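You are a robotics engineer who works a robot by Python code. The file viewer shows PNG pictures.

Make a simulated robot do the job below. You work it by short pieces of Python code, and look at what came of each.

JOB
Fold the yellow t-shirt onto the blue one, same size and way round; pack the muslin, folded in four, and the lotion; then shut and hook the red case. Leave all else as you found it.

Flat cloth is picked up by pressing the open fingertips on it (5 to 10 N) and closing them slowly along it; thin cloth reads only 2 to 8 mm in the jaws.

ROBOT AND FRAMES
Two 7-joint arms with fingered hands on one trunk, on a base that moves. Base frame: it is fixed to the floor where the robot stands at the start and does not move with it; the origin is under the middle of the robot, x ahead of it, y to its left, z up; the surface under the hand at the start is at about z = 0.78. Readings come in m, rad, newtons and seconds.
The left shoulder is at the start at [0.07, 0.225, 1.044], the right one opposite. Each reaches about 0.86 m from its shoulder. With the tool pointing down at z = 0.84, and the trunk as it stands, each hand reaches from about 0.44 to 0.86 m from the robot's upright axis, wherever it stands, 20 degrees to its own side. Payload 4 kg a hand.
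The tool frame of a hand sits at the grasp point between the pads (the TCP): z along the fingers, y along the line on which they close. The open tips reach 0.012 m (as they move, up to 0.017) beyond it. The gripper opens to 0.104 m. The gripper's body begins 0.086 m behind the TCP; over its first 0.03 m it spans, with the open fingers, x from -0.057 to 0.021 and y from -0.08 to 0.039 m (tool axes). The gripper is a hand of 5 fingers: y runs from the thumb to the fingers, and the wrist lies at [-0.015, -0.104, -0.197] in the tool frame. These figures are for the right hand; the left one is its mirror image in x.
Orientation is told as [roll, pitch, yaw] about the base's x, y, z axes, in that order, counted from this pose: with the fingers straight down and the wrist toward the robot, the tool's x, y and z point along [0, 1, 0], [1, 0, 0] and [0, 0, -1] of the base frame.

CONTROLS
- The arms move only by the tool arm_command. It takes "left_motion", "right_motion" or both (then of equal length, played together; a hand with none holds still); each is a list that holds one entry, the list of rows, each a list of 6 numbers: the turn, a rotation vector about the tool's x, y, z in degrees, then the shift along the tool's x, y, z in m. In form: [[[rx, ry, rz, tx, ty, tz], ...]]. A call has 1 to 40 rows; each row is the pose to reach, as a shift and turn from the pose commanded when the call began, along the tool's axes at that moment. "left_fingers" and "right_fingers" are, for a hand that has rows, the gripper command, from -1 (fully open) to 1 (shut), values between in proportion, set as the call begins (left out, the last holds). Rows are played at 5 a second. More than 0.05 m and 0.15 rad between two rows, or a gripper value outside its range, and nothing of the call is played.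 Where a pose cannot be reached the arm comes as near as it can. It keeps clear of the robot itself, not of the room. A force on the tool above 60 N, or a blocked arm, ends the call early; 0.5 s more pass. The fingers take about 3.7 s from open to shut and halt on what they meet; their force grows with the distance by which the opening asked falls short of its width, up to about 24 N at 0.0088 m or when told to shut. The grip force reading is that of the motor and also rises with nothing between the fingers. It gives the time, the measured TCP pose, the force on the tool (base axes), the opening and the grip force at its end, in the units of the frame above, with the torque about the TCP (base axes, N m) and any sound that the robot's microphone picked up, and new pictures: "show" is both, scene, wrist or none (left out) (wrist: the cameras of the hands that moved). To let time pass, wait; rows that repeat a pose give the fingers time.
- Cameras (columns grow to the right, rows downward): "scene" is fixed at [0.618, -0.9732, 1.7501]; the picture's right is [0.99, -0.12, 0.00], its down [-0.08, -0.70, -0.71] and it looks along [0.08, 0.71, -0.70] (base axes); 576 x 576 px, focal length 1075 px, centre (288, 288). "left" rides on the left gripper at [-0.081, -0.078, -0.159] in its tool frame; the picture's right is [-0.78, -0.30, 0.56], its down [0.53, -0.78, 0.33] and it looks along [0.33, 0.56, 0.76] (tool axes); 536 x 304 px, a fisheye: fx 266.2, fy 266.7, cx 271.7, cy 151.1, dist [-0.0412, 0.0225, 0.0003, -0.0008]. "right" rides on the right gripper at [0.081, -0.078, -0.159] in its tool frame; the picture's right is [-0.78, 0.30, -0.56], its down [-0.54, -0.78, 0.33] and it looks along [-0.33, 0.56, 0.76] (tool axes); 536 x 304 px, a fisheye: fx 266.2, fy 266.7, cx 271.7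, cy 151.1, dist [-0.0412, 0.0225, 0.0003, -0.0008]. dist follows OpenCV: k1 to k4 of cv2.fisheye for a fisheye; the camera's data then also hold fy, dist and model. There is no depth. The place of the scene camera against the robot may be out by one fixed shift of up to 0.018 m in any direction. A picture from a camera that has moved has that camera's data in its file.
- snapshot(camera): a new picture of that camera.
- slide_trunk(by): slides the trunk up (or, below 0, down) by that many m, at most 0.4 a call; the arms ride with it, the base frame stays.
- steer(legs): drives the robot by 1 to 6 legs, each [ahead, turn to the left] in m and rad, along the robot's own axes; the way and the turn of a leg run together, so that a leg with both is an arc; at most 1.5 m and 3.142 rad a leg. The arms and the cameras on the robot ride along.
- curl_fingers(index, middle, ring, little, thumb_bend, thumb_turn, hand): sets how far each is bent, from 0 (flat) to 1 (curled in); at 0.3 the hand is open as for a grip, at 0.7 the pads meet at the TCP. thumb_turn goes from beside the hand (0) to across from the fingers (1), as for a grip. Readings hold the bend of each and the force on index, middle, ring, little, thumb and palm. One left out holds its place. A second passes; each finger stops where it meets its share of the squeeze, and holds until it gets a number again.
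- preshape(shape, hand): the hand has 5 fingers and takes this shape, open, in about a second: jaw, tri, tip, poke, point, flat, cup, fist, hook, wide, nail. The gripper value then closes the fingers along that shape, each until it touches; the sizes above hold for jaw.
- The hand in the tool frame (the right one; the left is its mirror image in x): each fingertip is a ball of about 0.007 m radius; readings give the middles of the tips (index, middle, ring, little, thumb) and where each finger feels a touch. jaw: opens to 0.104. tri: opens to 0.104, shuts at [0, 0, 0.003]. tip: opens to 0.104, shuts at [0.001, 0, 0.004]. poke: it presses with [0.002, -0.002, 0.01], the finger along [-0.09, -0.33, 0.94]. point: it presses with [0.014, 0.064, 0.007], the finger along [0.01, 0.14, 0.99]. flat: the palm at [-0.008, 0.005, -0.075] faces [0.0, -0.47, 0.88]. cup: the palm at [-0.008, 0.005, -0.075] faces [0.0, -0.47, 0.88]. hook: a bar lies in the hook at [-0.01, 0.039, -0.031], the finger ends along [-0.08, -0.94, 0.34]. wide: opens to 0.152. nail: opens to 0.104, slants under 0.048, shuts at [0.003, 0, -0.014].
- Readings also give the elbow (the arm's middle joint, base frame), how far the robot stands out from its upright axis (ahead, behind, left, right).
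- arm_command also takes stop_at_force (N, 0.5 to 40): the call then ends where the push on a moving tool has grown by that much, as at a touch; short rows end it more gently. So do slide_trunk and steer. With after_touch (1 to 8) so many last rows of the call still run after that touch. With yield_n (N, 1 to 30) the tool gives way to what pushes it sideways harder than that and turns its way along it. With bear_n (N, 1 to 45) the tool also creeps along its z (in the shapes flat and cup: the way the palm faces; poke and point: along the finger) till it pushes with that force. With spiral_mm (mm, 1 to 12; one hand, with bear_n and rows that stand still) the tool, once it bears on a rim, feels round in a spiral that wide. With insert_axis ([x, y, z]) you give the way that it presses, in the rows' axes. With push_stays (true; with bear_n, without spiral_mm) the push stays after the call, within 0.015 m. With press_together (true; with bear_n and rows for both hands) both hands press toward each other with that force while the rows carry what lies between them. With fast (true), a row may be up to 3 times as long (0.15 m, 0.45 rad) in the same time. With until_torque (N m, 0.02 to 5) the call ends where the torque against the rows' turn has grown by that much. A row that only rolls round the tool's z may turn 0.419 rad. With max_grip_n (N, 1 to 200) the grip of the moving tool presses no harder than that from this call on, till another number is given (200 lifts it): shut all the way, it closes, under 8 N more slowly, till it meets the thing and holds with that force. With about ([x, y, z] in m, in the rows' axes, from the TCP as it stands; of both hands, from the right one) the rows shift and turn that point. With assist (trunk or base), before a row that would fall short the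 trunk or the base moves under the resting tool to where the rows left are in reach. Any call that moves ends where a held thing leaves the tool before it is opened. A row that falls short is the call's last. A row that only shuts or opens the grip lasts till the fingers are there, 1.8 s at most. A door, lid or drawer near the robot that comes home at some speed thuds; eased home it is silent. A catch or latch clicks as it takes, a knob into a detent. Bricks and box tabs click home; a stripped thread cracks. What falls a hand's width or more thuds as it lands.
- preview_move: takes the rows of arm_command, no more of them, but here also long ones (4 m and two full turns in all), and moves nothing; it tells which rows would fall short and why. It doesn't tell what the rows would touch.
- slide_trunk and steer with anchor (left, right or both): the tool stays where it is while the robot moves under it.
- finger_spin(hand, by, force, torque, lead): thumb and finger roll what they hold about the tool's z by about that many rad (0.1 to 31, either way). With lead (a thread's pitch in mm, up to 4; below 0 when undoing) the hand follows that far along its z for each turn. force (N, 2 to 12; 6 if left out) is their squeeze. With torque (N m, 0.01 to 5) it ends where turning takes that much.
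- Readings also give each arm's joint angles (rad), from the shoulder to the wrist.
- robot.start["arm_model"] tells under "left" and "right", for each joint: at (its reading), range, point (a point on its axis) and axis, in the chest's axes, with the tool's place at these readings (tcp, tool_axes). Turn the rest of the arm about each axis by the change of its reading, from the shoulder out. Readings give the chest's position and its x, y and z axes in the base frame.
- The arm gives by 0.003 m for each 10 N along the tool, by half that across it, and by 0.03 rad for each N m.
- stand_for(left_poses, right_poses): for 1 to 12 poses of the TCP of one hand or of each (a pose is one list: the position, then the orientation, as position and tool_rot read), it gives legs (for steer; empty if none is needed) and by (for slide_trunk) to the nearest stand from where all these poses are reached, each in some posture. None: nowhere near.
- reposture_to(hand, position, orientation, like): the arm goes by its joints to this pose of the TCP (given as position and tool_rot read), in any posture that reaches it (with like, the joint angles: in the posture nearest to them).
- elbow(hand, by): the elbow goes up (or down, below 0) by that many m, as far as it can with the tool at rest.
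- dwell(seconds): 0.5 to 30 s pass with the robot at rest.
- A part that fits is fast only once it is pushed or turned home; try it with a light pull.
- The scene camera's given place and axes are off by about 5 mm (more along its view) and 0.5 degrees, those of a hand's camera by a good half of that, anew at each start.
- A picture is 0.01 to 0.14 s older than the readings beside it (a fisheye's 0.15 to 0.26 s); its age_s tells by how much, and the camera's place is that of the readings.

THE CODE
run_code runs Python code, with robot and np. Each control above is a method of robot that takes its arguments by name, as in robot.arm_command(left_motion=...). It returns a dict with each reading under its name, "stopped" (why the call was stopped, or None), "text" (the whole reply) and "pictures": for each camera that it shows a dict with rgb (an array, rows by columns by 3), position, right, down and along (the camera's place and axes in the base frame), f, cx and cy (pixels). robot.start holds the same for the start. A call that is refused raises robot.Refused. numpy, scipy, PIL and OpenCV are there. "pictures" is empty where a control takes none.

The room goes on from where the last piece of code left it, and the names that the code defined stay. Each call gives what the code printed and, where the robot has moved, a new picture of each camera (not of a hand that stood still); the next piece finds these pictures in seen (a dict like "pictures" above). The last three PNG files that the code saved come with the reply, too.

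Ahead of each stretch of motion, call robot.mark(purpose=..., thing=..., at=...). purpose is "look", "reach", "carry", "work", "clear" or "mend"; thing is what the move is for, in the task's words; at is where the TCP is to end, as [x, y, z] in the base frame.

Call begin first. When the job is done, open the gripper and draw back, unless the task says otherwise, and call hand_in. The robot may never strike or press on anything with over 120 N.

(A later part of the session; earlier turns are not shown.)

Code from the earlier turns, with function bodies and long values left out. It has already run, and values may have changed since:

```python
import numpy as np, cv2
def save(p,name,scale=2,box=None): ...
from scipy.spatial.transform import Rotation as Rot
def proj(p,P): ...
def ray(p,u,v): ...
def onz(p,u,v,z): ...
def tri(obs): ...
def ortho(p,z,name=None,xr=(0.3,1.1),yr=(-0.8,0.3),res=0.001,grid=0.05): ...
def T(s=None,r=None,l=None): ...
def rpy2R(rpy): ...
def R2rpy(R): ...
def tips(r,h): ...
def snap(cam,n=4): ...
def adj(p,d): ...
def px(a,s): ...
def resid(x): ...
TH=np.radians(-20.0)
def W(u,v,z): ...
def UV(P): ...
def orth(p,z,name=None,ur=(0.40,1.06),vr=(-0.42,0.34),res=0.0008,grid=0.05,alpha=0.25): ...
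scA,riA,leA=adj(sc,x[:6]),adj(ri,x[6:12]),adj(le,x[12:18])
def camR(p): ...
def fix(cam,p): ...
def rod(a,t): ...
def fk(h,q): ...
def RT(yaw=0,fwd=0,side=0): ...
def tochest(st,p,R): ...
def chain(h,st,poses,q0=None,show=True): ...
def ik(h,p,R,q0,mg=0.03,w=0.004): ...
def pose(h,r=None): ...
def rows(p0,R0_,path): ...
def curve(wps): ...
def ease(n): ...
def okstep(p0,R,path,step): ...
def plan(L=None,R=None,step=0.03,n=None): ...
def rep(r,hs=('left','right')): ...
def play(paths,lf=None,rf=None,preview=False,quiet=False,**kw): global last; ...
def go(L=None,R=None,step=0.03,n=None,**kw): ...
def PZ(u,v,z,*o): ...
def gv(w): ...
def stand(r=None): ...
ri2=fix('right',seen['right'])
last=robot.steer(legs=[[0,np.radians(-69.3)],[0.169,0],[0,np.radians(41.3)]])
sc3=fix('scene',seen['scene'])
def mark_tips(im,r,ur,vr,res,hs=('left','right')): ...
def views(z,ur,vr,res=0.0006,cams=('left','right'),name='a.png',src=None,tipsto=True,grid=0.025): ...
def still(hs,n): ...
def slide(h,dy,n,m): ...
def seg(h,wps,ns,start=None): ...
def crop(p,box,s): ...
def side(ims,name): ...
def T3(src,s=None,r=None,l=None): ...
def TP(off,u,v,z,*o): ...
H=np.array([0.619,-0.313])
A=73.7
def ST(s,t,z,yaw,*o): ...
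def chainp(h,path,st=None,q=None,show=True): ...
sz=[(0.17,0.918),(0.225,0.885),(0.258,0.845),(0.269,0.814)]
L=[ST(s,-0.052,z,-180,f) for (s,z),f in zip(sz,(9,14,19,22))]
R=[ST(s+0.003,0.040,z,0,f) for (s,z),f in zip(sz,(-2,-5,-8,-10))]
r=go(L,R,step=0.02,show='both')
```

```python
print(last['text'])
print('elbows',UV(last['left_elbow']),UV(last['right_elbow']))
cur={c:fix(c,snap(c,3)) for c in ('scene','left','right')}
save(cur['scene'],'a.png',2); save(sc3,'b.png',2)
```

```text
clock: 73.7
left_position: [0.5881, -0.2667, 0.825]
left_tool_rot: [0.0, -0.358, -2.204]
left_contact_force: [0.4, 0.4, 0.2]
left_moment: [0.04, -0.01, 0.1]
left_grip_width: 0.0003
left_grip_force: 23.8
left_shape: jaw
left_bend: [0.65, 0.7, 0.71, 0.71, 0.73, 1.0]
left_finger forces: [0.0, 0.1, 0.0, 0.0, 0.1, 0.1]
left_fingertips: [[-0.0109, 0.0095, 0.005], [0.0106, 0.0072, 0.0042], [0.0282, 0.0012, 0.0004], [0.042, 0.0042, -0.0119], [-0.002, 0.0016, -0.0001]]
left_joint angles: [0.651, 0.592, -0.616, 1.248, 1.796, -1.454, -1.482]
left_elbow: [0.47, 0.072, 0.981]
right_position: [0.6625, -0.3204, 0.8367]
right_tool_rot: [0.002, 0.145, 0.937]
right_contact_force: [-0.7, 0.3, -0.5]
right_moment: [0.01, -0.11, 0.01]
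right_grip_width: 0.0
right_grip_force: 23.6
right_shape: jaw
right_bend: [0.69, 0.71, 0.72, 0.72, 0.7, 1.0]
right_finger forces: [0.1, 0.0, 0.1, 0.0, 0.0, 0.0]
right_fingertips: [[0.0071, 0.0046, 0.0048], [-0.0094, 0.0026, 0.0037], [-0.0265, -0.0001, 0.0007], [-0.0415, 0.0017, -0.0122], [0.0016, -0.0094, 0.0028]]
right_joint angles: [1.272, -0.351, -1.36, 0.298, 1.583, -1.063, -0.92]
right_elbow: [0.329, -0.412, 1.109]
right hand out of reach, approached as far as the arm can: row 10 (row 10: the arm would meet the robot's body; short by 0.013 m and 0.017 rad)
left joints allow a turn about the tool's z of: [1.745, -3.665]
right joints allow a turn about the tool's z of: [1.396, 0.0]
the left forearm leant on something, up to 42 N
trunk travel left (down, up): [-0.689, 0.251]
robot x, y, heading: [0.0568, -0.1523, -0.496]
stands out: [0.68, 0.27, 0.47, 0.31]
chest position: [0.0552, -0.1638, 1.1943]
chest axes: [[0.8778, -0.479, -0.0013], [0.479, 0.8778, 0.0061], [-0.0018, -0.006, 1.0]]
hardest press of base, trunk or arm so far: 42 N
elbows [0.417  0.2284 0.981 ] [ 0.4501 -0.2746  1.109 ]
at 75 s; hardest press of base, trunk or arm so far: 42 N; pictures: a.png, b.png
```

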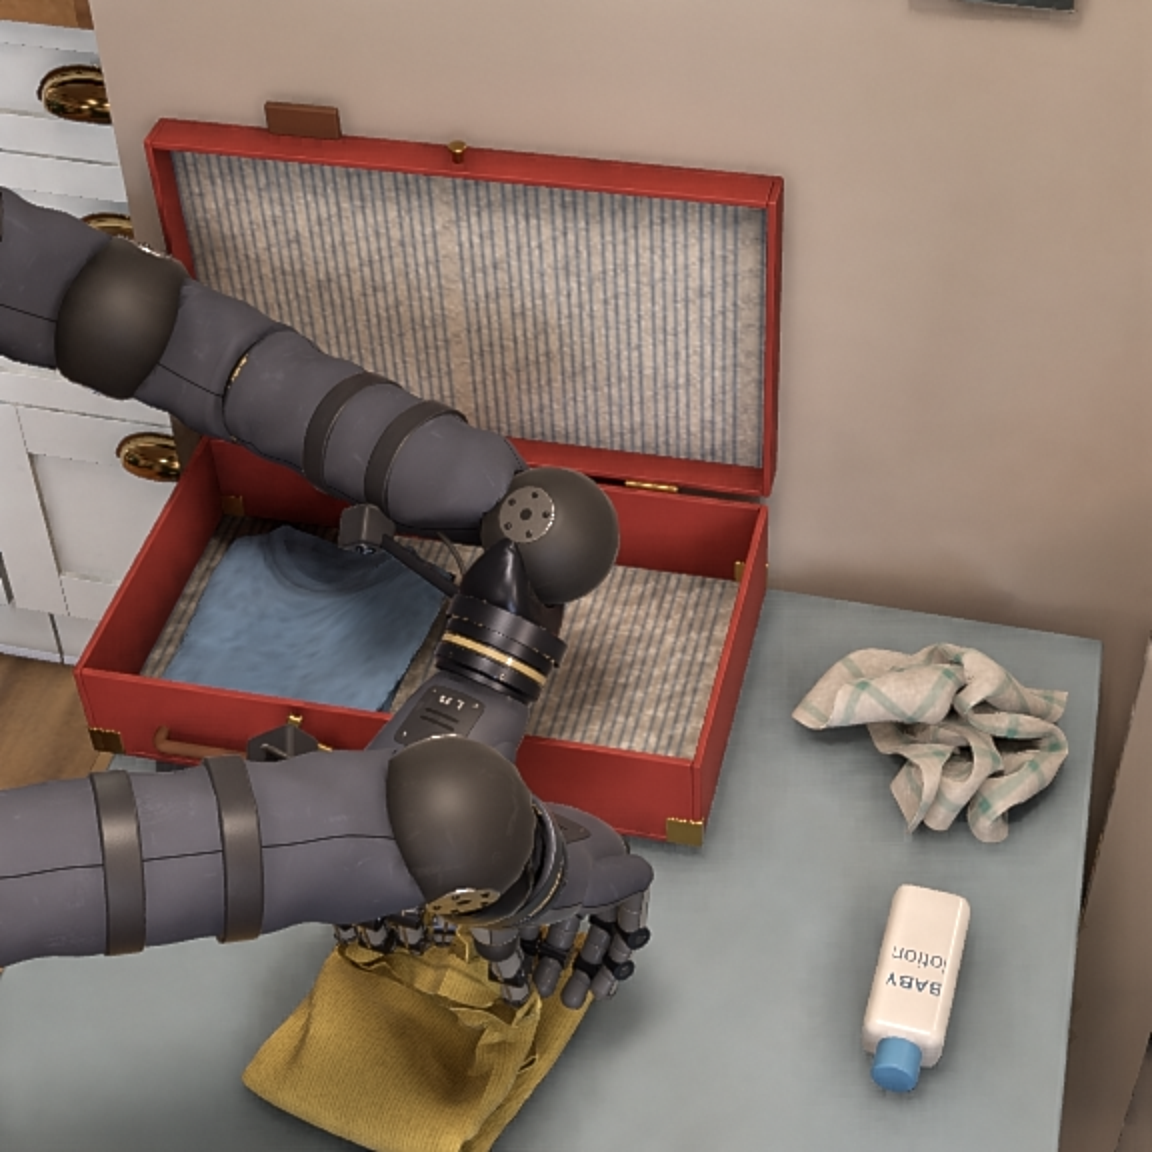

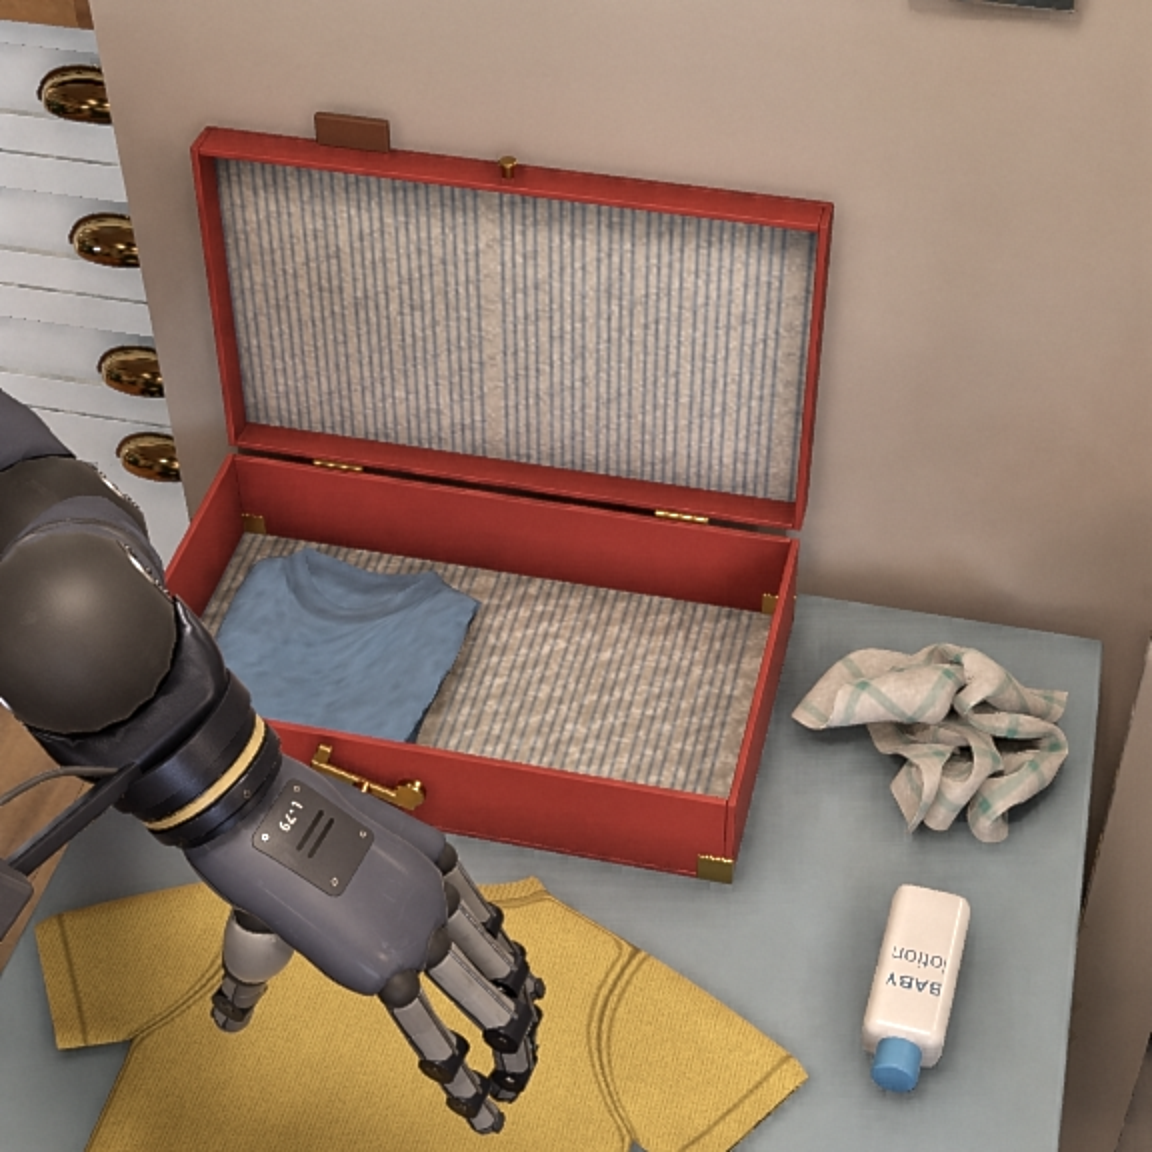

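```python
robot.mark(purpose='mend',thing='red case: take the left forearm off the lid',at=list(last['left_position']))
last=robot.elbow(hand='left',by=-0.03); print(last['text']); print(UV(last['left_elbow']))
cur={c:fix(c,snap(c,3)) for c in ('scene','left','right')}
save(cur['scene'],'a.png',2)
```

```text
clock: 75.9
left_position: [0.59, -0.2609, 0.8239]
left_tool_rot: [0.0, -0.37, -2.204]
left_contact_force: [2.2, 0.1, 1.3]
left_moment: [0.09, 0.15, -0.13]
left_grip_width: 0.0
left_grip_force: 24.1
left_shape: jaw
left_bend: [0.64, 0.7, 0.72, 0.72, 0.74, 1.0]
left_finger forces: [0.0, 0.1, 0.0, 0.0, 0.0, 0.0]
left_fingertips: [[-0.0089, 0.0124, 0.0045], [0.0118, 0.0055, 0.0032], [0.0277, 0.0009, -0.0001], [0.0424, 0.0025, -0.0125], [-0.002, 0.0016, -0.0001]]
left_joint angles: [0.579, 0.487, -0.398, 1.241, 1.627, -1.585, -1.468]
left_elbow: [0.453, 0.051, 0.957]
right_position: [0.6633, -0.3167, 0.8359]
right_tool_rot: [0.0, 0.152, 0.937]
right_contact_force: [-0.6, 1.6, -0.5]
right_moment: [-0.14, -0.07, 0.11]
right_grip_width: 0.0
right_grip_force: 23.9
right_shape: jaw
right_bend: [0.69, 0.71, 0.72, 0.72, 0.7, 1.0]
right_finger forces: [0.0, 0.0, 0.0, 0.0, 0.1, 0.0]
right_fingertips: [[0.0071, 0.0046, 0.0048], [-0.0094, 0.0026, 0.0037], [-0.0265, -0.0001, 0.0007], [-0.0415, 0.0017, -0.0122], [0.0016, -0.0094, 0.0028]]
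right_joint angles: [1.271, -0.342, -1.363, 0.314, 1.58, -1.063, -0.909]
right_elbow: [0.329, -0.415, 1.108]
the left forearm leant on something, up to 31 N
trunk travel left (down, up): [-0.689, 0.251]
robot x, y, heading: [0.0569, -0.1524, -0.496]
stands out: [0.68, 0.27, 0.45, 0.31]
chest position: [0.0573, -0.1573, 1.1941]
chest axes: [[0.8777, -0.4793, 0.0], [0.4793, 0.8777, -0.0001], [0.0, 0.0001, 1.0]]
hardest press of base, trunk or arm so far: 42 N
[0.4082 0.2029 0.957 ]
at 76 s; hardest press of base, trunk or arm so far: 42 N; pictures: scene, right, left, a.png
```

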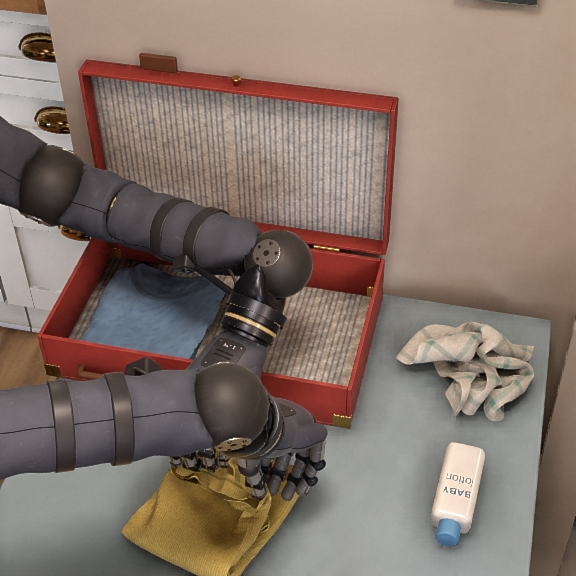

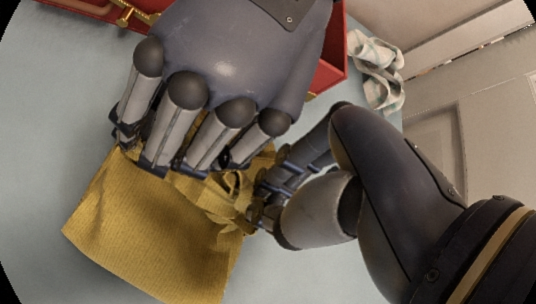

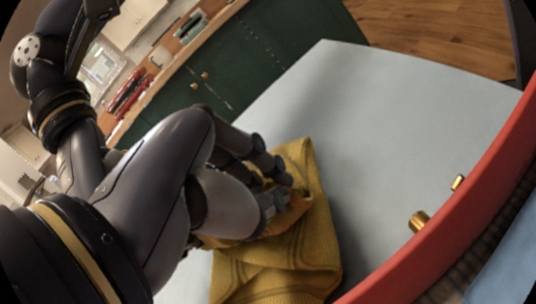

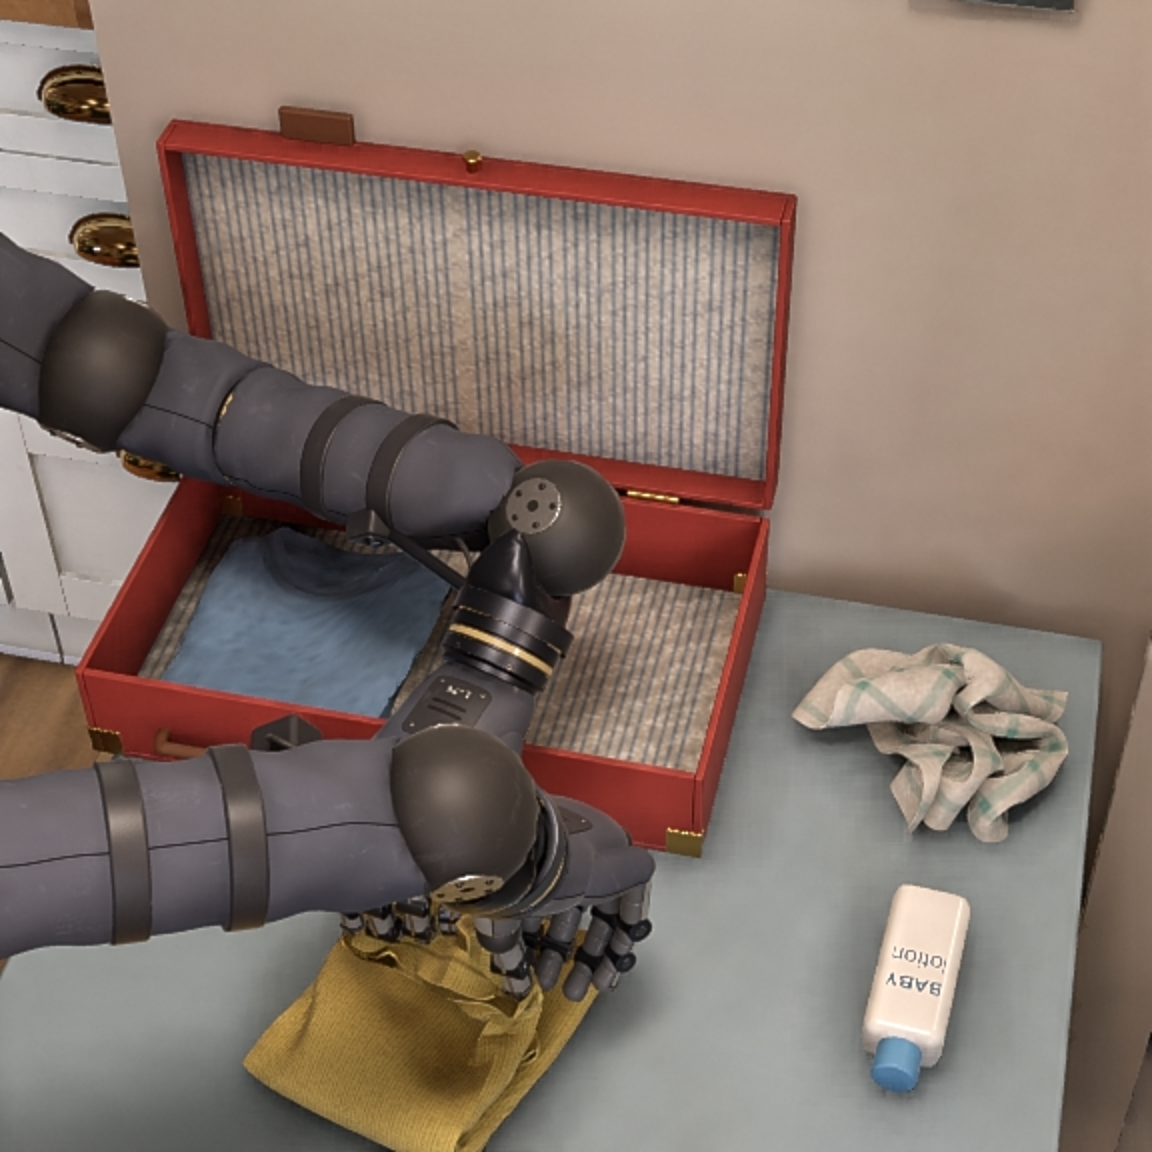

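```python
def STof(p):
    a=np.radians(A); d=UV(p)[:2]-H; return np.round([d@[np.cos(a),np.sin(a)],d@[np.sin(a),-np.cos(a)],p[2]],4)
print(STof(pose('left')[0]),STof(pose('right')[0]))
P={'left':seg('left',[ST(0.268,-0.051,0.820,-180,16),ST(0.288,-0.051,0.817,-180,4),ST(0.318,-0.051,0.819,-180,-3),ST(0.32,-0.051,0.868,-180,-5)],[3,6,4,3]),
   'right':seg('right',[ST(0.266,0.041,0.826,0,-3),ST(0.286,0.041,0.821,0,7),ST(0.316,0.043,0.824,0,14),ST(0.315,0.055,0.875,0,18)],[3,6,4,3])}
play(P,preview=True)
chainp('left',P['left'][2::3]); chainp('right',P['right'][2::3]);
```

```text
[ 0.2657 -0.052   0.8239] [0.2642 0.0401 0.8359]
right hand would fall short: row 13 (row 13: the arm would meet the robot's body; short by 0.007 m and 0.035 rad; another posture of the arm reaches the last pose; with assist the robot looks for a place from which the rows are in reach)
left fingertips at the last pose, as now bent (base frame): [[0.609, -0.221, 0.862], [0.63, -0.229, 0.864], [0.645, -0.235, 0.868], [0.655, -0.246, 0.88], [0.621, -0.217, 0.868]]
right fingertips at the last pose, as now bent (base frame): [[0.704, -0.275, 0.872], [0.715, -0.287, 0.872], [0.728, -0.3, 0.875], [0.739, -0.31, 0.887], [0.701, -0.289, 0.87]]
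left 0.0 0.63 [ 0.73  0.63 -0.77  1.27  1.81 -1.38 -1.44] elbow [0.43 0.24 1.  ] wrist [0.7  0.1  0.98]
left 0.0 0.69 [ 0.81  0.69 -0.92  1.31  1.81 -1.31 -1.39] elbow [0.44 0.25 1.02] wrist [0.7  0.1  0.99]
left 0.0 0.73 [ 0.88  0.72 -1.03  1.35  1.77 -1.28 -1.33] elbow [0.44 0.26 1.04] wrist [0.7  0.09 1.01]
left 0.0 0.73 [ 0.95  0.75 -1.11  1.36  1.74 -1.28 -1.3 ] elbow [0.45 0.27 1.05] wrist [0.7  0.09 1.02]
left 0.0 0.71 [ 1.05  0.8  -1.18  1.43  1.75 -1.3  -1.23] elbow [0.45 0.28 1.08] wrist [0.7  0.09 1.06]
right 0.0 0.17 [ 1.21 -0.23 -1.3   0.46  1.56 -1.   -0.92] elbow [ 0.45 -0.31  1.09] wrist [ 0.72 -0.16  1.03]
right 0.0 0.18 [ 1.18 -0.22 -1.26  0.48  1.6  -0.95 -0.98] elbow [ 0.45 -0.31  1.08] wrist [ 0.72 -0.17  1.02]
right 0.0 0.19 [ 1.15 -0.21 -1.21  0.47  1.65 -0.91 -1.06] elbow [ 0.44 -0.31  1.07] wrist [ 0.72 -0.18  1.  ]
right 0.001 0.1 [ 1.15 -0.3  -1.12  0.31  1.73 -0.88 -1.23] elbow [ 0.44 -0.29  1.07] wrist [ 0.72 -0.17  0.99]
right 0.001 0.14 [ 1.17 -0.26 -1.1   0.39  1.77 -0.89 -1.22] elbow [ 0.45 -0.3   1.08] wrist [ 0.73 -0.18  1.02]
at 76 s; hardest press of base, trunk or arm so far: 42 N; pictures: scene
```

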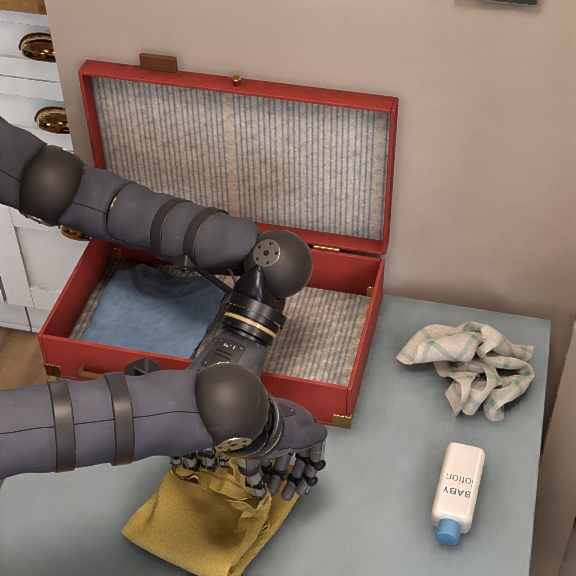

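```python
def track(h,path,st=None,q=None,w=0.0003):
    "joint path with least joint motion; gives the arm's points in table coordinates"
    q=np.array(q if q is not None else last[h+'_joint angles']); out=[]
    for i,(p,R) in enumerate(path):
        s=st[i] if isinstance(st,list) else (st or stand())
        q,e,mg,ps=ik(h,*tochest(s,p,R),q,w=w)
        Rb=Rot.from_euler('z',TH+np.radians(s[2])).as_matrix(); P=UV(ps@Rb.T+W(s[0],s[1],s[3]))
        out.append((e,mg,q,P[1],P[3],P[5]))
    return out
def lidgap(o):
    "least gap between the arm and the lid/wall block (u>0.39, v>0.277)"
    _,_,_,sh,el,wr=o; P=np.vstack([np.linspace(sh,el,8),np.linspace(el,wr,12)])
    return float(np.min(np.hypot(np.maximum(0.40-P[:,0],0),np.maximum(0.277-P[:,1],0)))-0.055)
def show(h,path,st=None,q=None,every=1,w=0.0003):
    T_=track(h,path,st,q,w)
    for o in T_[every-1::every]: print(h,'err %.3f mg %.2f'%o[:2],o[2].round(2),'el',o[4].round(2),'wr',o[5].round(2),'lidgap %.3f'%lidgap(o))
    return T_[-1][2]
s0=stand(); sts=[(s0[0],s0[1],s0[2]+a,s0[3]) for a in (0,5,10,15,20)]
qL=show('left',[pose('left')]*5,sts); qR=show('right',[pose('right')]*5,sts)
show('left',P['left'],sts[-1],qL,4); show('left',P['left'],sts[-1],qL,4,w=0.004); show('right',P['right'],sts[-1],qR,4);
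```

```text
left err 0.000 mg 0.43 [ 0.59  0.48 -0.42  1.23  1.63 -1.58 -1.47] el [0.41 0.2  0.96] wr [0.71 0.11 0.97] lidgap 0.017
left err 0.000 mg 0.42 [ 0.69  0.38 -0.5   1.12  1.6  -1.59 -1.5 ] el [0.41 0.2  0.97] wr [0.71 0.11 0.97] lidgap 0.026
left err 0.000 mg 0.40 [ 0.77  0.27 -0.57  1.    1.58 -1.6  -1.55] el [0.4  0.19 0.98] wr [0.71 0.11 0.97] lidgap 0.036
left err 0.000 mg 0.40 [ 0.85  0.15 -0.63  0.85  1.56 -1.61 -1.61] el [0.4  0.17 0.99] wr [0.71 0.11 0.97] lidgap 0.047
left err 0.000 mg 0.39 [ 0.94  0.02 -0.68  0.66  1.55 -1.61 -1.7 ] el [0.4  0.16 1.01] wr [0.71 0.11 0.97] lidgap 0.063
right err 0.000 mg 0.08 [ 1.27 -0.32 -1.36  0.33  1.58 -1.07 -0.91] el [ 0.45 -0.28  1.11] wr [ 0.73 -0.15  1.05] lidgap 0.367
right err 0.000 mg 0.32 [ 1.25 -0.08 -1.39  0.66  1.53 -1.05 -0.71] el [ 0.48 -0.32  1.09] wr [ 0.73 -0.15  1.05] lidgap 0.367
right err 0.000 mg 0.50 [ 1.23  0.09 -1.4   0.86  1.49 -1.03 -0.59] el [ 0.49 -0.35  1.09] wr [ 0.73 -0.15  1.05] lidgap 0.367
right err 0.000 mg 0.66 [ 1.22  0.25 -1.4   1.02  1.47 -1.02 -0.5 ] el [ 0.51 -0.37  1.09] wr [ 0.73 -0.15  1.05] lidgap 0.367
right err 0.000 mg 0.81 [ 1.2   0.41 -1.39  1.15  1.45 -1.   -0.42] el [ 0.53 -0.38  1.09] wr [ 0.73 -0.15  1.05] lidgap 0.367
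left err 0.000 mg 0.44 [ 0.95  0.04 -0.77  0.75  1.52 -1.57 -1.62] el [0.4  0.17 1.01] wr [0.7  0.1  0.99] lidgap 0.055
left err 0.000 mg 0.47 [ 0.98  0.08 -0.87  0.83  1.47 -1.53 -1.54] el [0.4  0.18 1.02] wr [0.7  0.09 1.  ] lidgap 0.044
left err 0.000 mg 0.48 [ 1.02  0.12 -0.95  0.87  1.44 -1.52 -1.5 ] el [0.41 0.19 1.03] wr [0.7  0.09 1.02] lidgap 0.032
left err 0.000 mg 0.43 [ 1.09  0.16 -0.99  0.99  1.46 -1.58 -1.38] el [0.41 0.21 1.05] wr [0.7  0.09 1.07] lidgap 0.016
left err 0.000 mg 0.52 [ 1.06  0.12 -1.13  0.75  1.86 -1.43 -1.64] el [0.41 0.19 1.04] wr [0.7  0.1  0.99] lidgap 0.031
left err 0.000 mg 0.55 [ 1.1   0.15 -1.21  0.83  1.8  -1.39 -1.55] el [0.41 0.2  1.05] wr [0.7  0.09 1.  ] lidgap 0.022
left err 0.000 mg 0.58 [ 1.14  0.18 -1.28  0.87  1.75 -1.38 -1.5 ] el [0.42 0.21 1.06] wr [0.7  0.09 1.02] lidgap 0.013
left err 0.000 mg 0.61 [ 1.25  0.23 -1.34  0.99  1.77 -1.4  -1.39] el [0.42 0.23 1.1 ] wr [0.7  0.09 1.07] lidgap -0.005
right err 0.000 mg 0.85 [ 1.13  0.45 -1.33  1.18  1.47 -0.89 -0.49] el [ 0.52 -0.4   1.07] wr [ 0.72 -0.17  1.02] lidgap 0.388
right err 0.000 mg 0.86 [ 1.07  0.45 -1.27  1.18  1.51 -0.8  -0.58] el [ 0.51 -0.4   1.05] wr [ 0.72 -0.17  1.01] lidgap 0.397
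right err 0.000 mg 0.82 [ 1.01  0.41 -1.2   1.13  1.57 -0.72 -0.7 ] el [ 0.5  -0.39  1.04] wr [ 0.72 -0.17  0.99] lidgap 0.393
right err 0.000 mg 0.85 [ 1.03  0.44 -1.12  1.17  1.63 -0.73 -0.73] el [ 0.51 -0.4   1.05] wr [ 0.73 -0.18  1.03] lidgap 0.406
at 76 s; hardest press of base, trunk or arm so far: 42 N; pictures: none, as the robot has not moved
```

```python
robot.mark(purpose='work',thing='yellow t-shirt: lay the hem at the collar',at=ST(0.31,0.043,0.824,0)[0].tolist())
last=robot.steer(legs=[[0,0.36]],anchor='both'); rep(last); print(stand(),UV(last['left_elbow']),last['left_joint angles'])
print([l for l in last['text'].split('\n') if 'leant' in l or 'sound' in l])
print(STof(pose('left')[0]),STof(pose('right')[0]))
```

```text
t 80.4 stopped: None
  left [ 0.6443 -0.0427  0.8241] side,-fwd,yaw [   0.2  -21.2 -106.4] F [0.2, 0.4, -0.1] w 0.0 ff [0.0, 0.0, 0.0, 0.0, 0.1, 0.0]
  right [ 0.7323 -0.0708  0.8361] side,-fwd,yaw [ 0.2  8.6 73.8] F [0.3, 1.8, 0.2] w 0.0 ff [0.0, 0.0, 0.0, 0.0, 0.0, 0.0]
(np.float64(0.1049), np.float64(-0.1278), np.float64(12.093182427194638), 1.1937) [0.3995 0.1539 1.009 ] [0.929, 0.009, -0.625, 0.672, 1.499, -1.642, -1.698]
[]
[ 0.2665 -0.0516  0.8241] [0.2643 0.0408 0.8361]
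at 81 s; hardest press of base, trunk or arm so far: 42 N; pictures: scene
```

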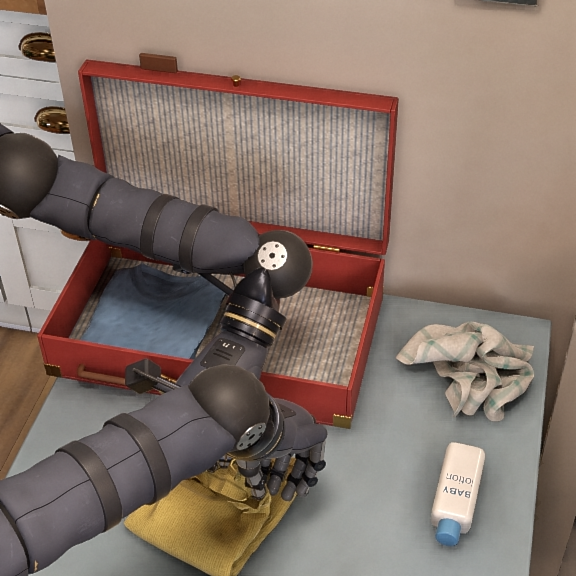

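```python
P={'left':seg('left',[ST(0.268,-0.051,0.820,-180,16),ST(0.288,-0.051,0.817,-180,4),ST(0.318,-0.051,0.819,-180,-4),ST(0.315,-0.051,0.85,-180,-12)],[3,6,4,3]),
   'right':seg('right',[ST(0.266,0.041,0.826,0,-3),ST(0.286,0.041,0.821,0,5),ST(0.316,0.043,0.824,0,10),ST(0.315,0.06,0.875,0,10)],[3,6,4,3])}
show('left',P['left'],every=4)
def warn(r=None):
    r=r or last
    for l in r['text'].split('\n'):
        if any(k in l for k in ('leant','sound','reach','short','heard','click','thud')): print('!!',l)
r=play(P,lf=gv(0.04),rf=gv(0.04),show='both'); warn(); print(UV(last['left_elbow']))
save(r['pictures']['left'],'a.png',2.5);save(r['pictures']['right'],'b.png',2.5)
```

```text
left err 0.000 mg 0.41 [ 0.95  0.02 -0.73  0.72  1.47 -1.59 -1.64] el [0.4  0.16 1.01] wr [0.7  0.1  0.99] lidgap 0.063
left err 0.000 mg 0.45 [ 0.97  0.06 -0.83  0.81  1.43 -1.56 -1.56] el [0.4  0.17 1.02] wr [0.7  0.09 1.  ] lidgap 0.052
left err 0.000 mg 0.46 [ 1.01  0.1  -0.92  0.85  1.39 -1.54 -1.51] el [0.4  0.18 1.03] wr [0.7  0.09 1.02] lidgap 0.040
left err 0.000 mg 0.44 [ 1.08  0.12 -1.02  1.    1.33 -1.57 -1.34] el [0.41 0.19 1.05] wr [0.69 0.06 1.06] lidgap 0.030
t 84.2 stopped: None
  left [0.658  0.0035 0.8503] side,-fwd,yaw [ 1.000e-01  1.200e+01 -1.064e+02] F [-2.0, 2.1, -0.5] w 0.0403 ff [0.0, 0.0, 0.0, 0.1, 0.0, 0.0]
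  right [ 0.7649 -0.0285  0.875 ] side,-fwd,yaw [-0.2 -9.7 73.8] F [0.4, 0.4, -0.9] w 0.0387 ff [0.1, 0.1, 0.0, 0.1, 0.0, 0.0]
[0.4054 0.1784 1.026 ]
at 85 s; hardest press of base, trunk or arm so far: 42 N; pictures: scene, right, left, a.png, b.png
```

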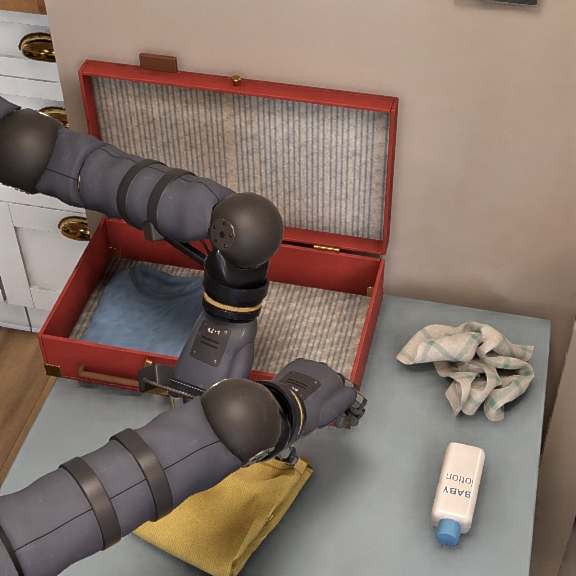

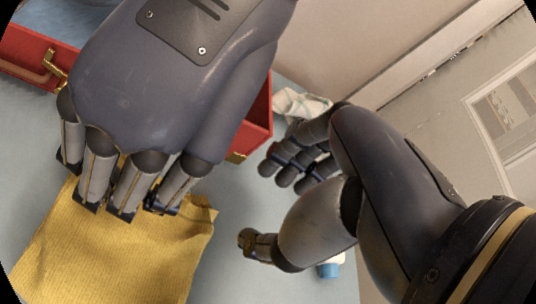

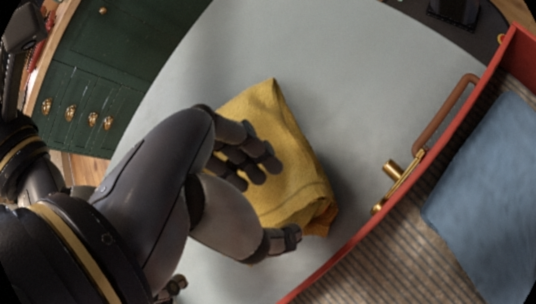

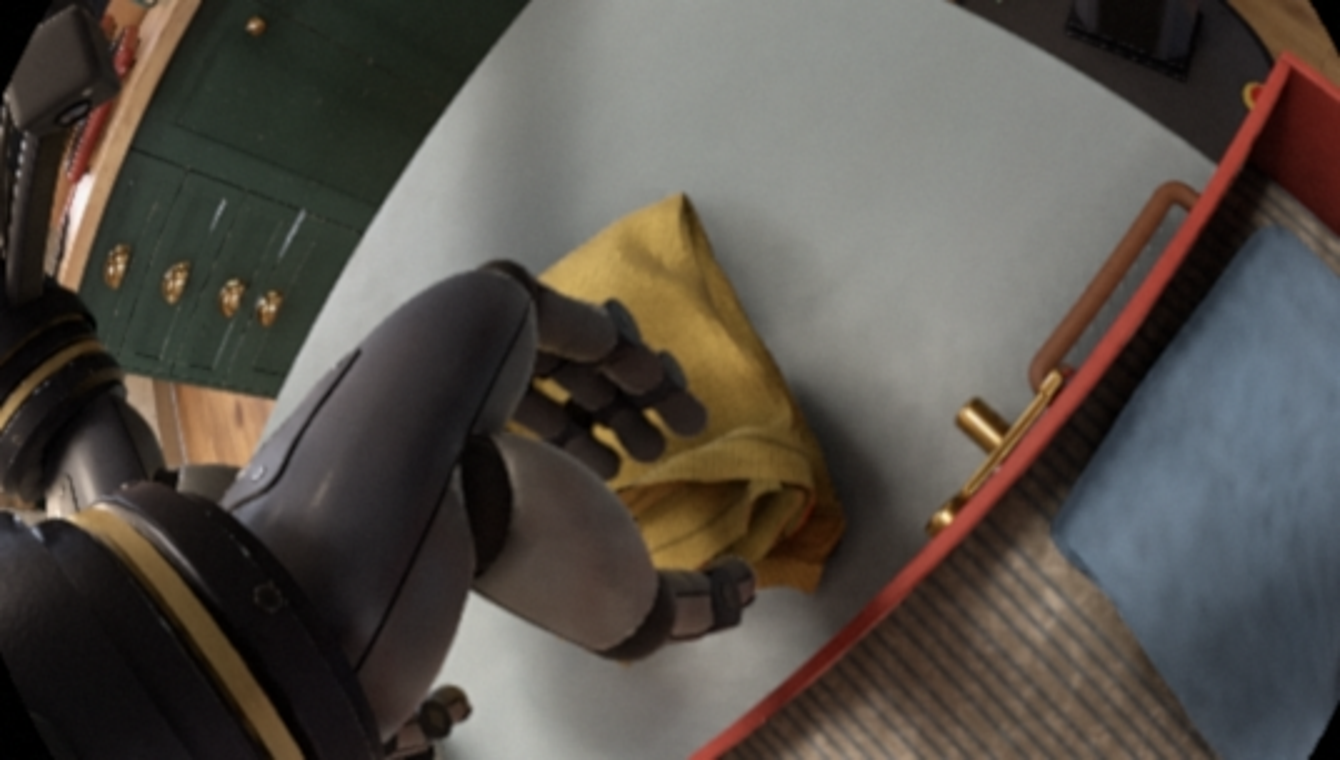

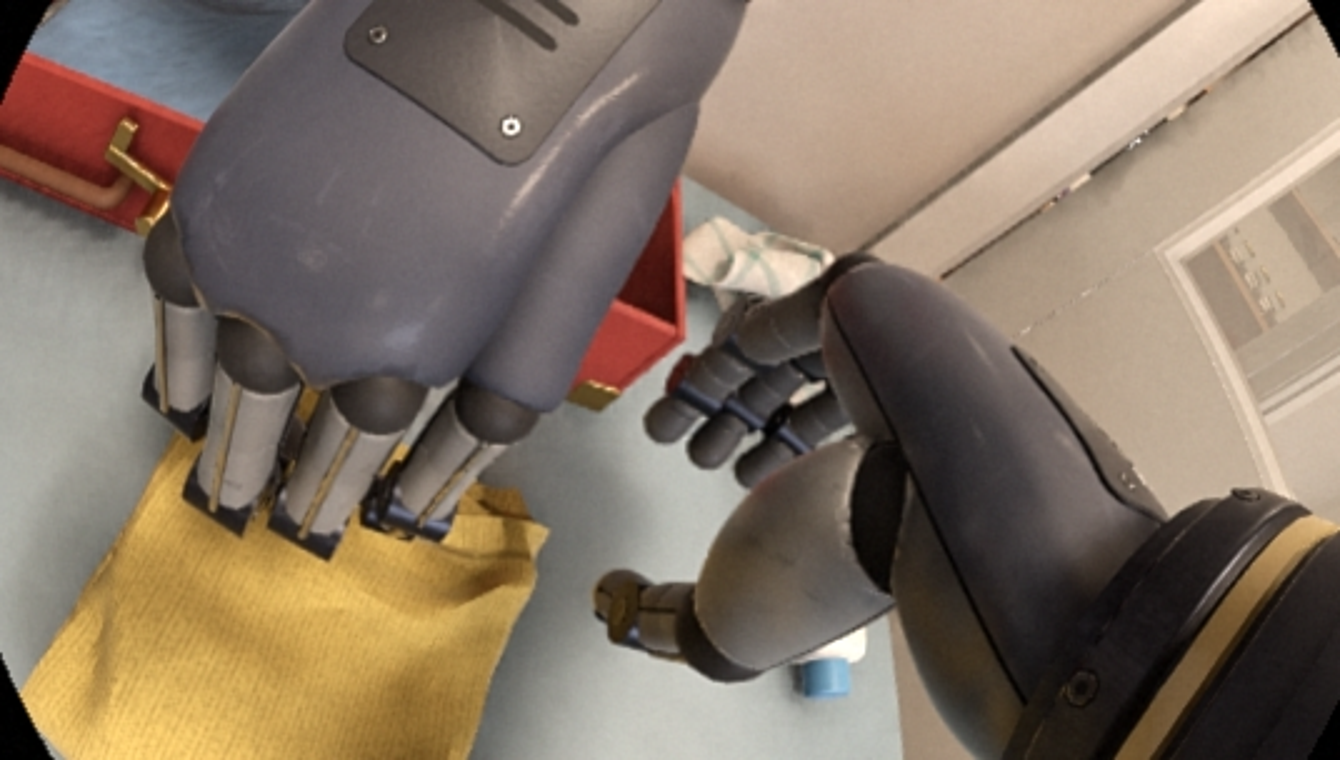

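```python
robot.mark(purpose='reach',thing='folded yellow t-shirt',at=ST(0.25,-0.012,0.80,-180)[0].tolist())
L=[ST(0.29,-0.04,0.855,-178,-8),ST(0.255,-0.015,0.845,-172,-2),ST(0.25,-0.012,0.828,-170,0)]
R=[PZ(0.78,-0.14,0.91,68,8),PZ(0.70,-0.30,0.91,45,0),PZ(0.64,-0.33,0.90,35,0)]
P=plan(L,R,step=0.03); play(P,preview=True); show('left',P['left'],every=4)
r=play(P,lf=gv(0.07),show='both'); warn(); print(UV(last['left_elbow']))
views(0.795,(0.52,0.85),(-0.25,0.1),0.0006,cams=('scene','left','right'),name='c.png',src=r['pictures'])
```

```text
every row is in reach
left fingertips at the last pose, as now bent (base frame): [[0.596, -0.32, 0.824], [0.612, -0.327, 0.825], [0.625, -0.335, 0.828], [0.639, -0.344, 0.84], [0.626, -0.273, 0.825]]
right fingertips at the last pose, as now bent (base frame): [[0.513, -0.515, 0.895], [0.517, -0.532, 0.895], [0.521, -0.547, 0.898], [0.527, -0.562, 0.91], [0.461, -0.535, 0.895]]
left err 0.000 mg 0.40 [ 1.03  0.05 -0.88  0.97  1.24 -1.61 -1.33] el [0.41 0.17 1.03] wr [0.69 0.05 1.07] lidgap 0.052
left err 0.000 mg 0.39 [ 1.05 -0.01 -0.9   0.86  1.3  -1.51 -1.31] el [0.42 0.15 1.04] wr [0.7  0.03 1.05] lidgap 0.072
left err 0.000 mg 0.37 [ 1.04 -0.03 -0.91  0.8   1.35 -1.42 -1.31] el [0.41 0.14 1.04] wr [0.7  0.03 1.03] lidgap 0.079
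t 87.7 stopped: None
  left [ 0.6783 -0.0697  0.8278] side,-fwd,yaw [  0.1   0.1 -96.3] F [-0.1, 2.8, 0.4] w 0.0696 ff [0.0, 0.0, 0.1, 0.0, 0.0, 0.1]
  right [ 0.6392 -0.3299  0.899 ] side,-fwd,yaw [ 0.4 -0.3 35.1] F [1.4, 0.7, 0.0] w 0.0387 ff [0.0, 0.1, 0.0, 0.0, 0.0, 0.1]
[0.414  0.1432 1.029 ]
at 88 s; hardest press of base, trunk or arm so far: 42 N; pictures: scene, right, left, c.png
```

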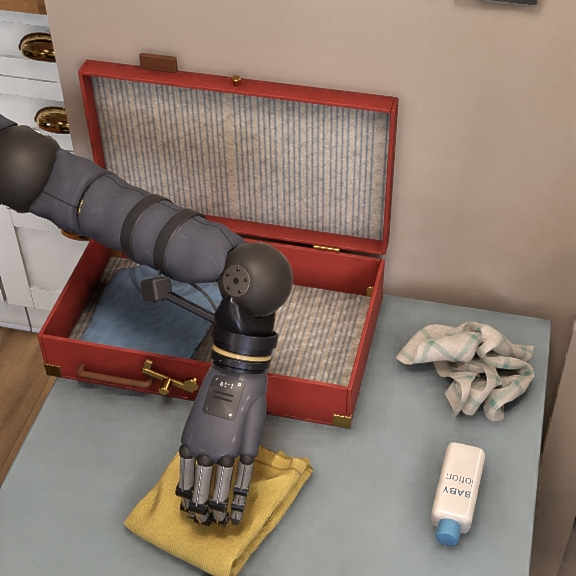

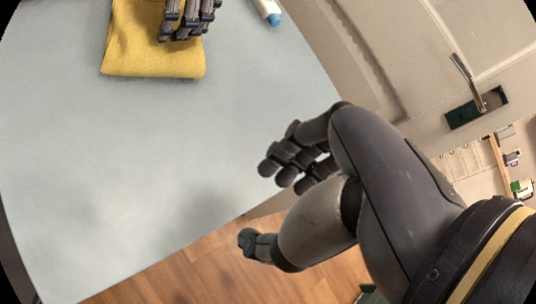

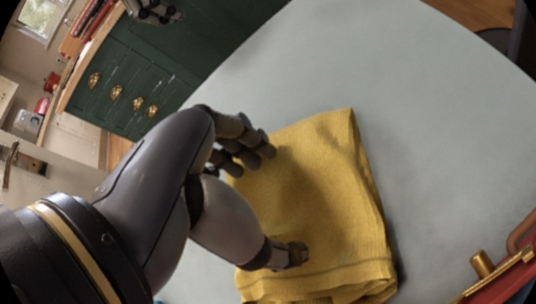

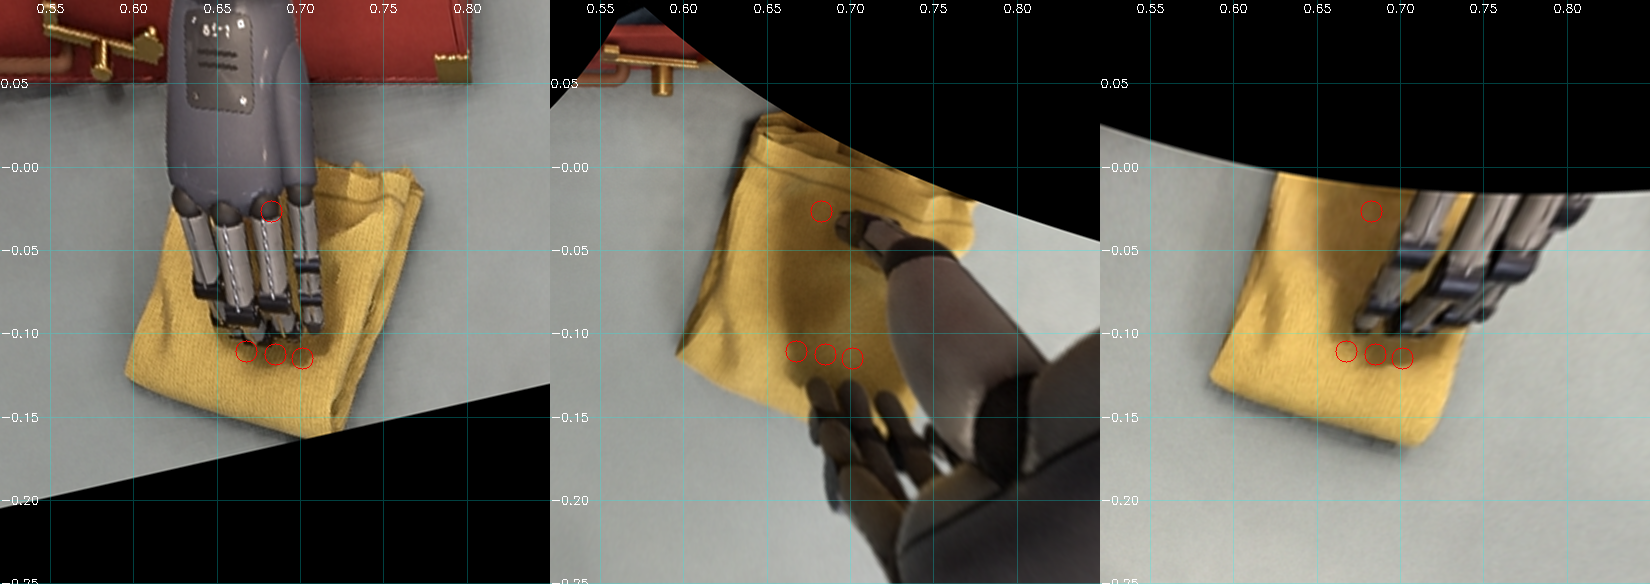

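```python
go([PZ(0.677,-0.07,0.803,-96)],step=0.012)
r=play(still(('left',),4),bear_n=3)
robot.mark(purpose='work',thing='folded yellow t-shirt: turn it on the table',at=W(0.72,-0.10,0.80).tolist())
z=pose('left')[0][2]
P=plan([PZ(0.695,-0.09,z,-56)],n=9); show('left',P['left'],every=9)
r=play(P,bear_n=3,show='both'); warn()
views(0.795,(0.52,0.85),(-0.25,0.1),0.0006,cams=('scene','left','right'),name='c.png',src={**r['pictures'],'right':snap('right',1)})
```

```text
t 88.8 stopped: None
  left [ 0.6766 -0.0704  0.8032] side,-fwd,yaw [  0.    0.  -95.8] F [-0.8, -0.9, 1.9] w 0.0696 ff [0.0, 0.0, 0.0, 0.1, 0.1, 0.0]
t 89.7 stopped: None
  left [ 0.6766 -0.0704  0.8025] side,-fwd,yaw [ -0.   -0.1 -95.7] F [-0.5, -0.9, 2.3] w 0.0699 ff [0.0, 0.1, 0.0, 0.0, 0.1, 0.0]
left err 0.000 mg 0.47 [ 0.91  0.07 -1.03  1.1   1.03 -1.02 -0.44] el [0.39 0.17 1.  ] wr [0.65 0.   1.  ] lidgap 0.053
t 92.0 stopped: None
  left [ 0.6954 -0.0902  0.8001] side,-fwd,yaw [ -0.1  -0.3 -56.3] F [-1.2, 1.6, 1.6] w 0.0701 ff [0.0, 0.0, 0.0, 0.0, 0.0, 0.0]
at 92 s; hardest press of base, trunk or arm so far: 42 N; pictures: scene, left, c.png
```

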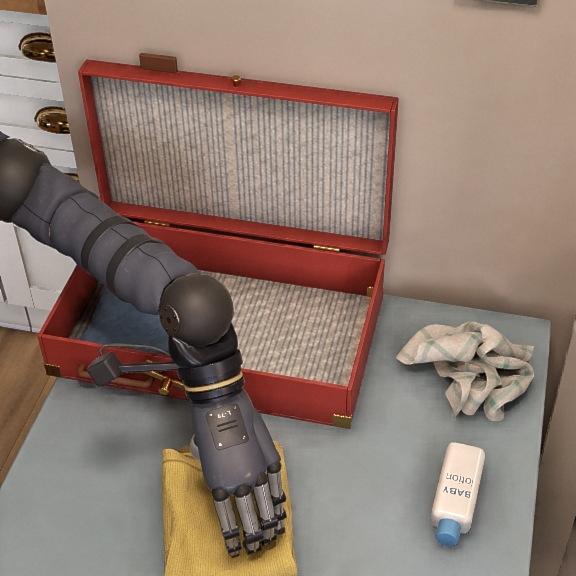

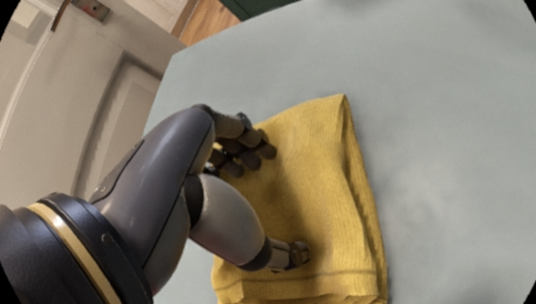

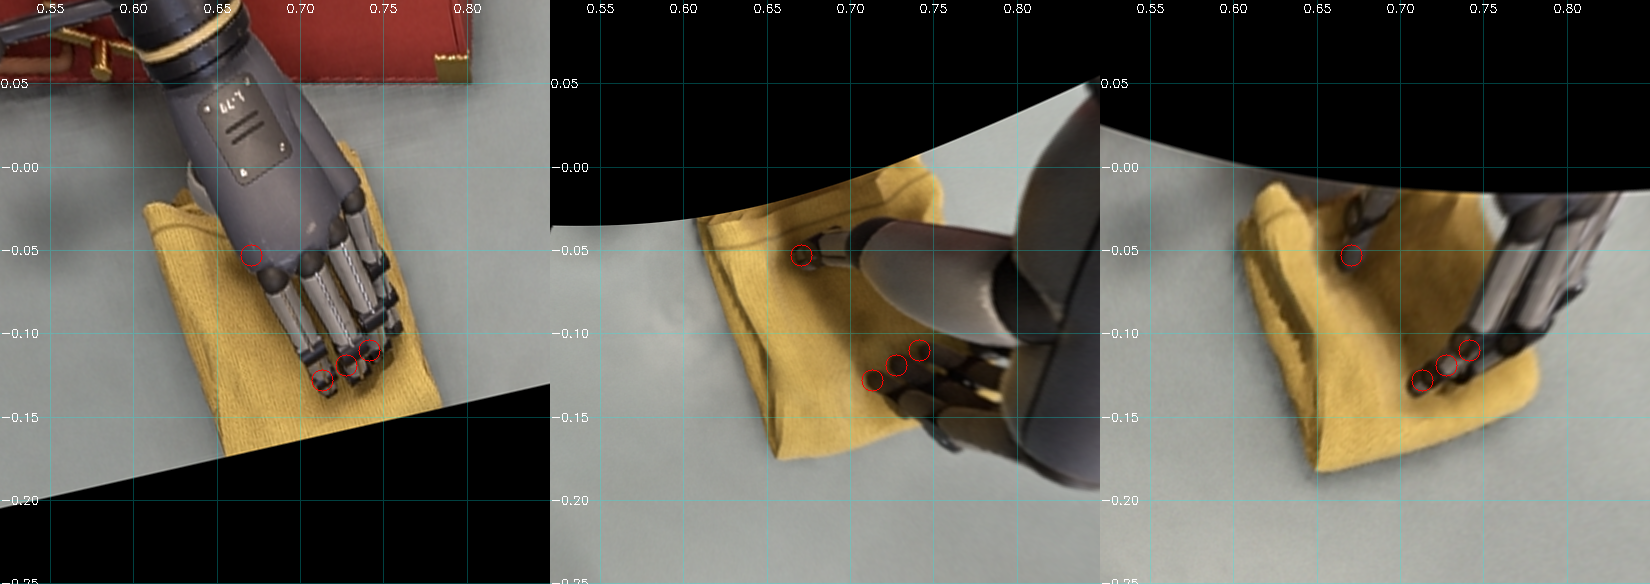

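```python
z=pose('left')[0][2]
P=plan([PZ(0.725,-0.095,z,18)],n=14); show('left',P['left'],every=7)
r=play(P,bear_n=3,show='both'); warn()
views(0.795,(0.55,0.88),(-0.25,0.1),0.0006,cams=('scene','left','right'),name='c.png',src={**r['pictures'],'right':snap('right',1)})
orth(ri2,0.0,'a.png',(-0.3,1.2),(-0.5,1.5),0.0025,grid=0.2);
print(UV(onz(scA,92,258,0.85)),UV(onz(scA,92,258,0.8)))
```

```text
left err 0.000 mg 0.41 [ 0.81  0.01 -0.99  1.21  0.42 -1.09  0.4 ] el [0.37 0.14 0.97] wr [ 0.62 -0.04  1.  ] lidgap 0.081
left err 0.000 mg 0.23 [ 0.84 -0.17 -1.02  1.03  0.05 -1.34  1.09] el [0.38 0.09 0.99] wr [ 0.62 -0.11  1.  ] lidgap 0.136
t 95.3 stopped: None
  left [ 0.7254 -0.0954  0.7998] side,-fwd,yaw [ 0.3 -0.3 18.1] F [-1.1, 0.0, 3.8] w 0.0428 ff [0.1, 0.0, 0.0, 0.1, 0.0, 0.0]
[0.4475 0.1991 0.85  ] [0.4219 0.2485 0.8   ]
at 95 s; hardest press of base, trunk or arm so far: 42 N; pictures: scene, left, c.png, a.png
```

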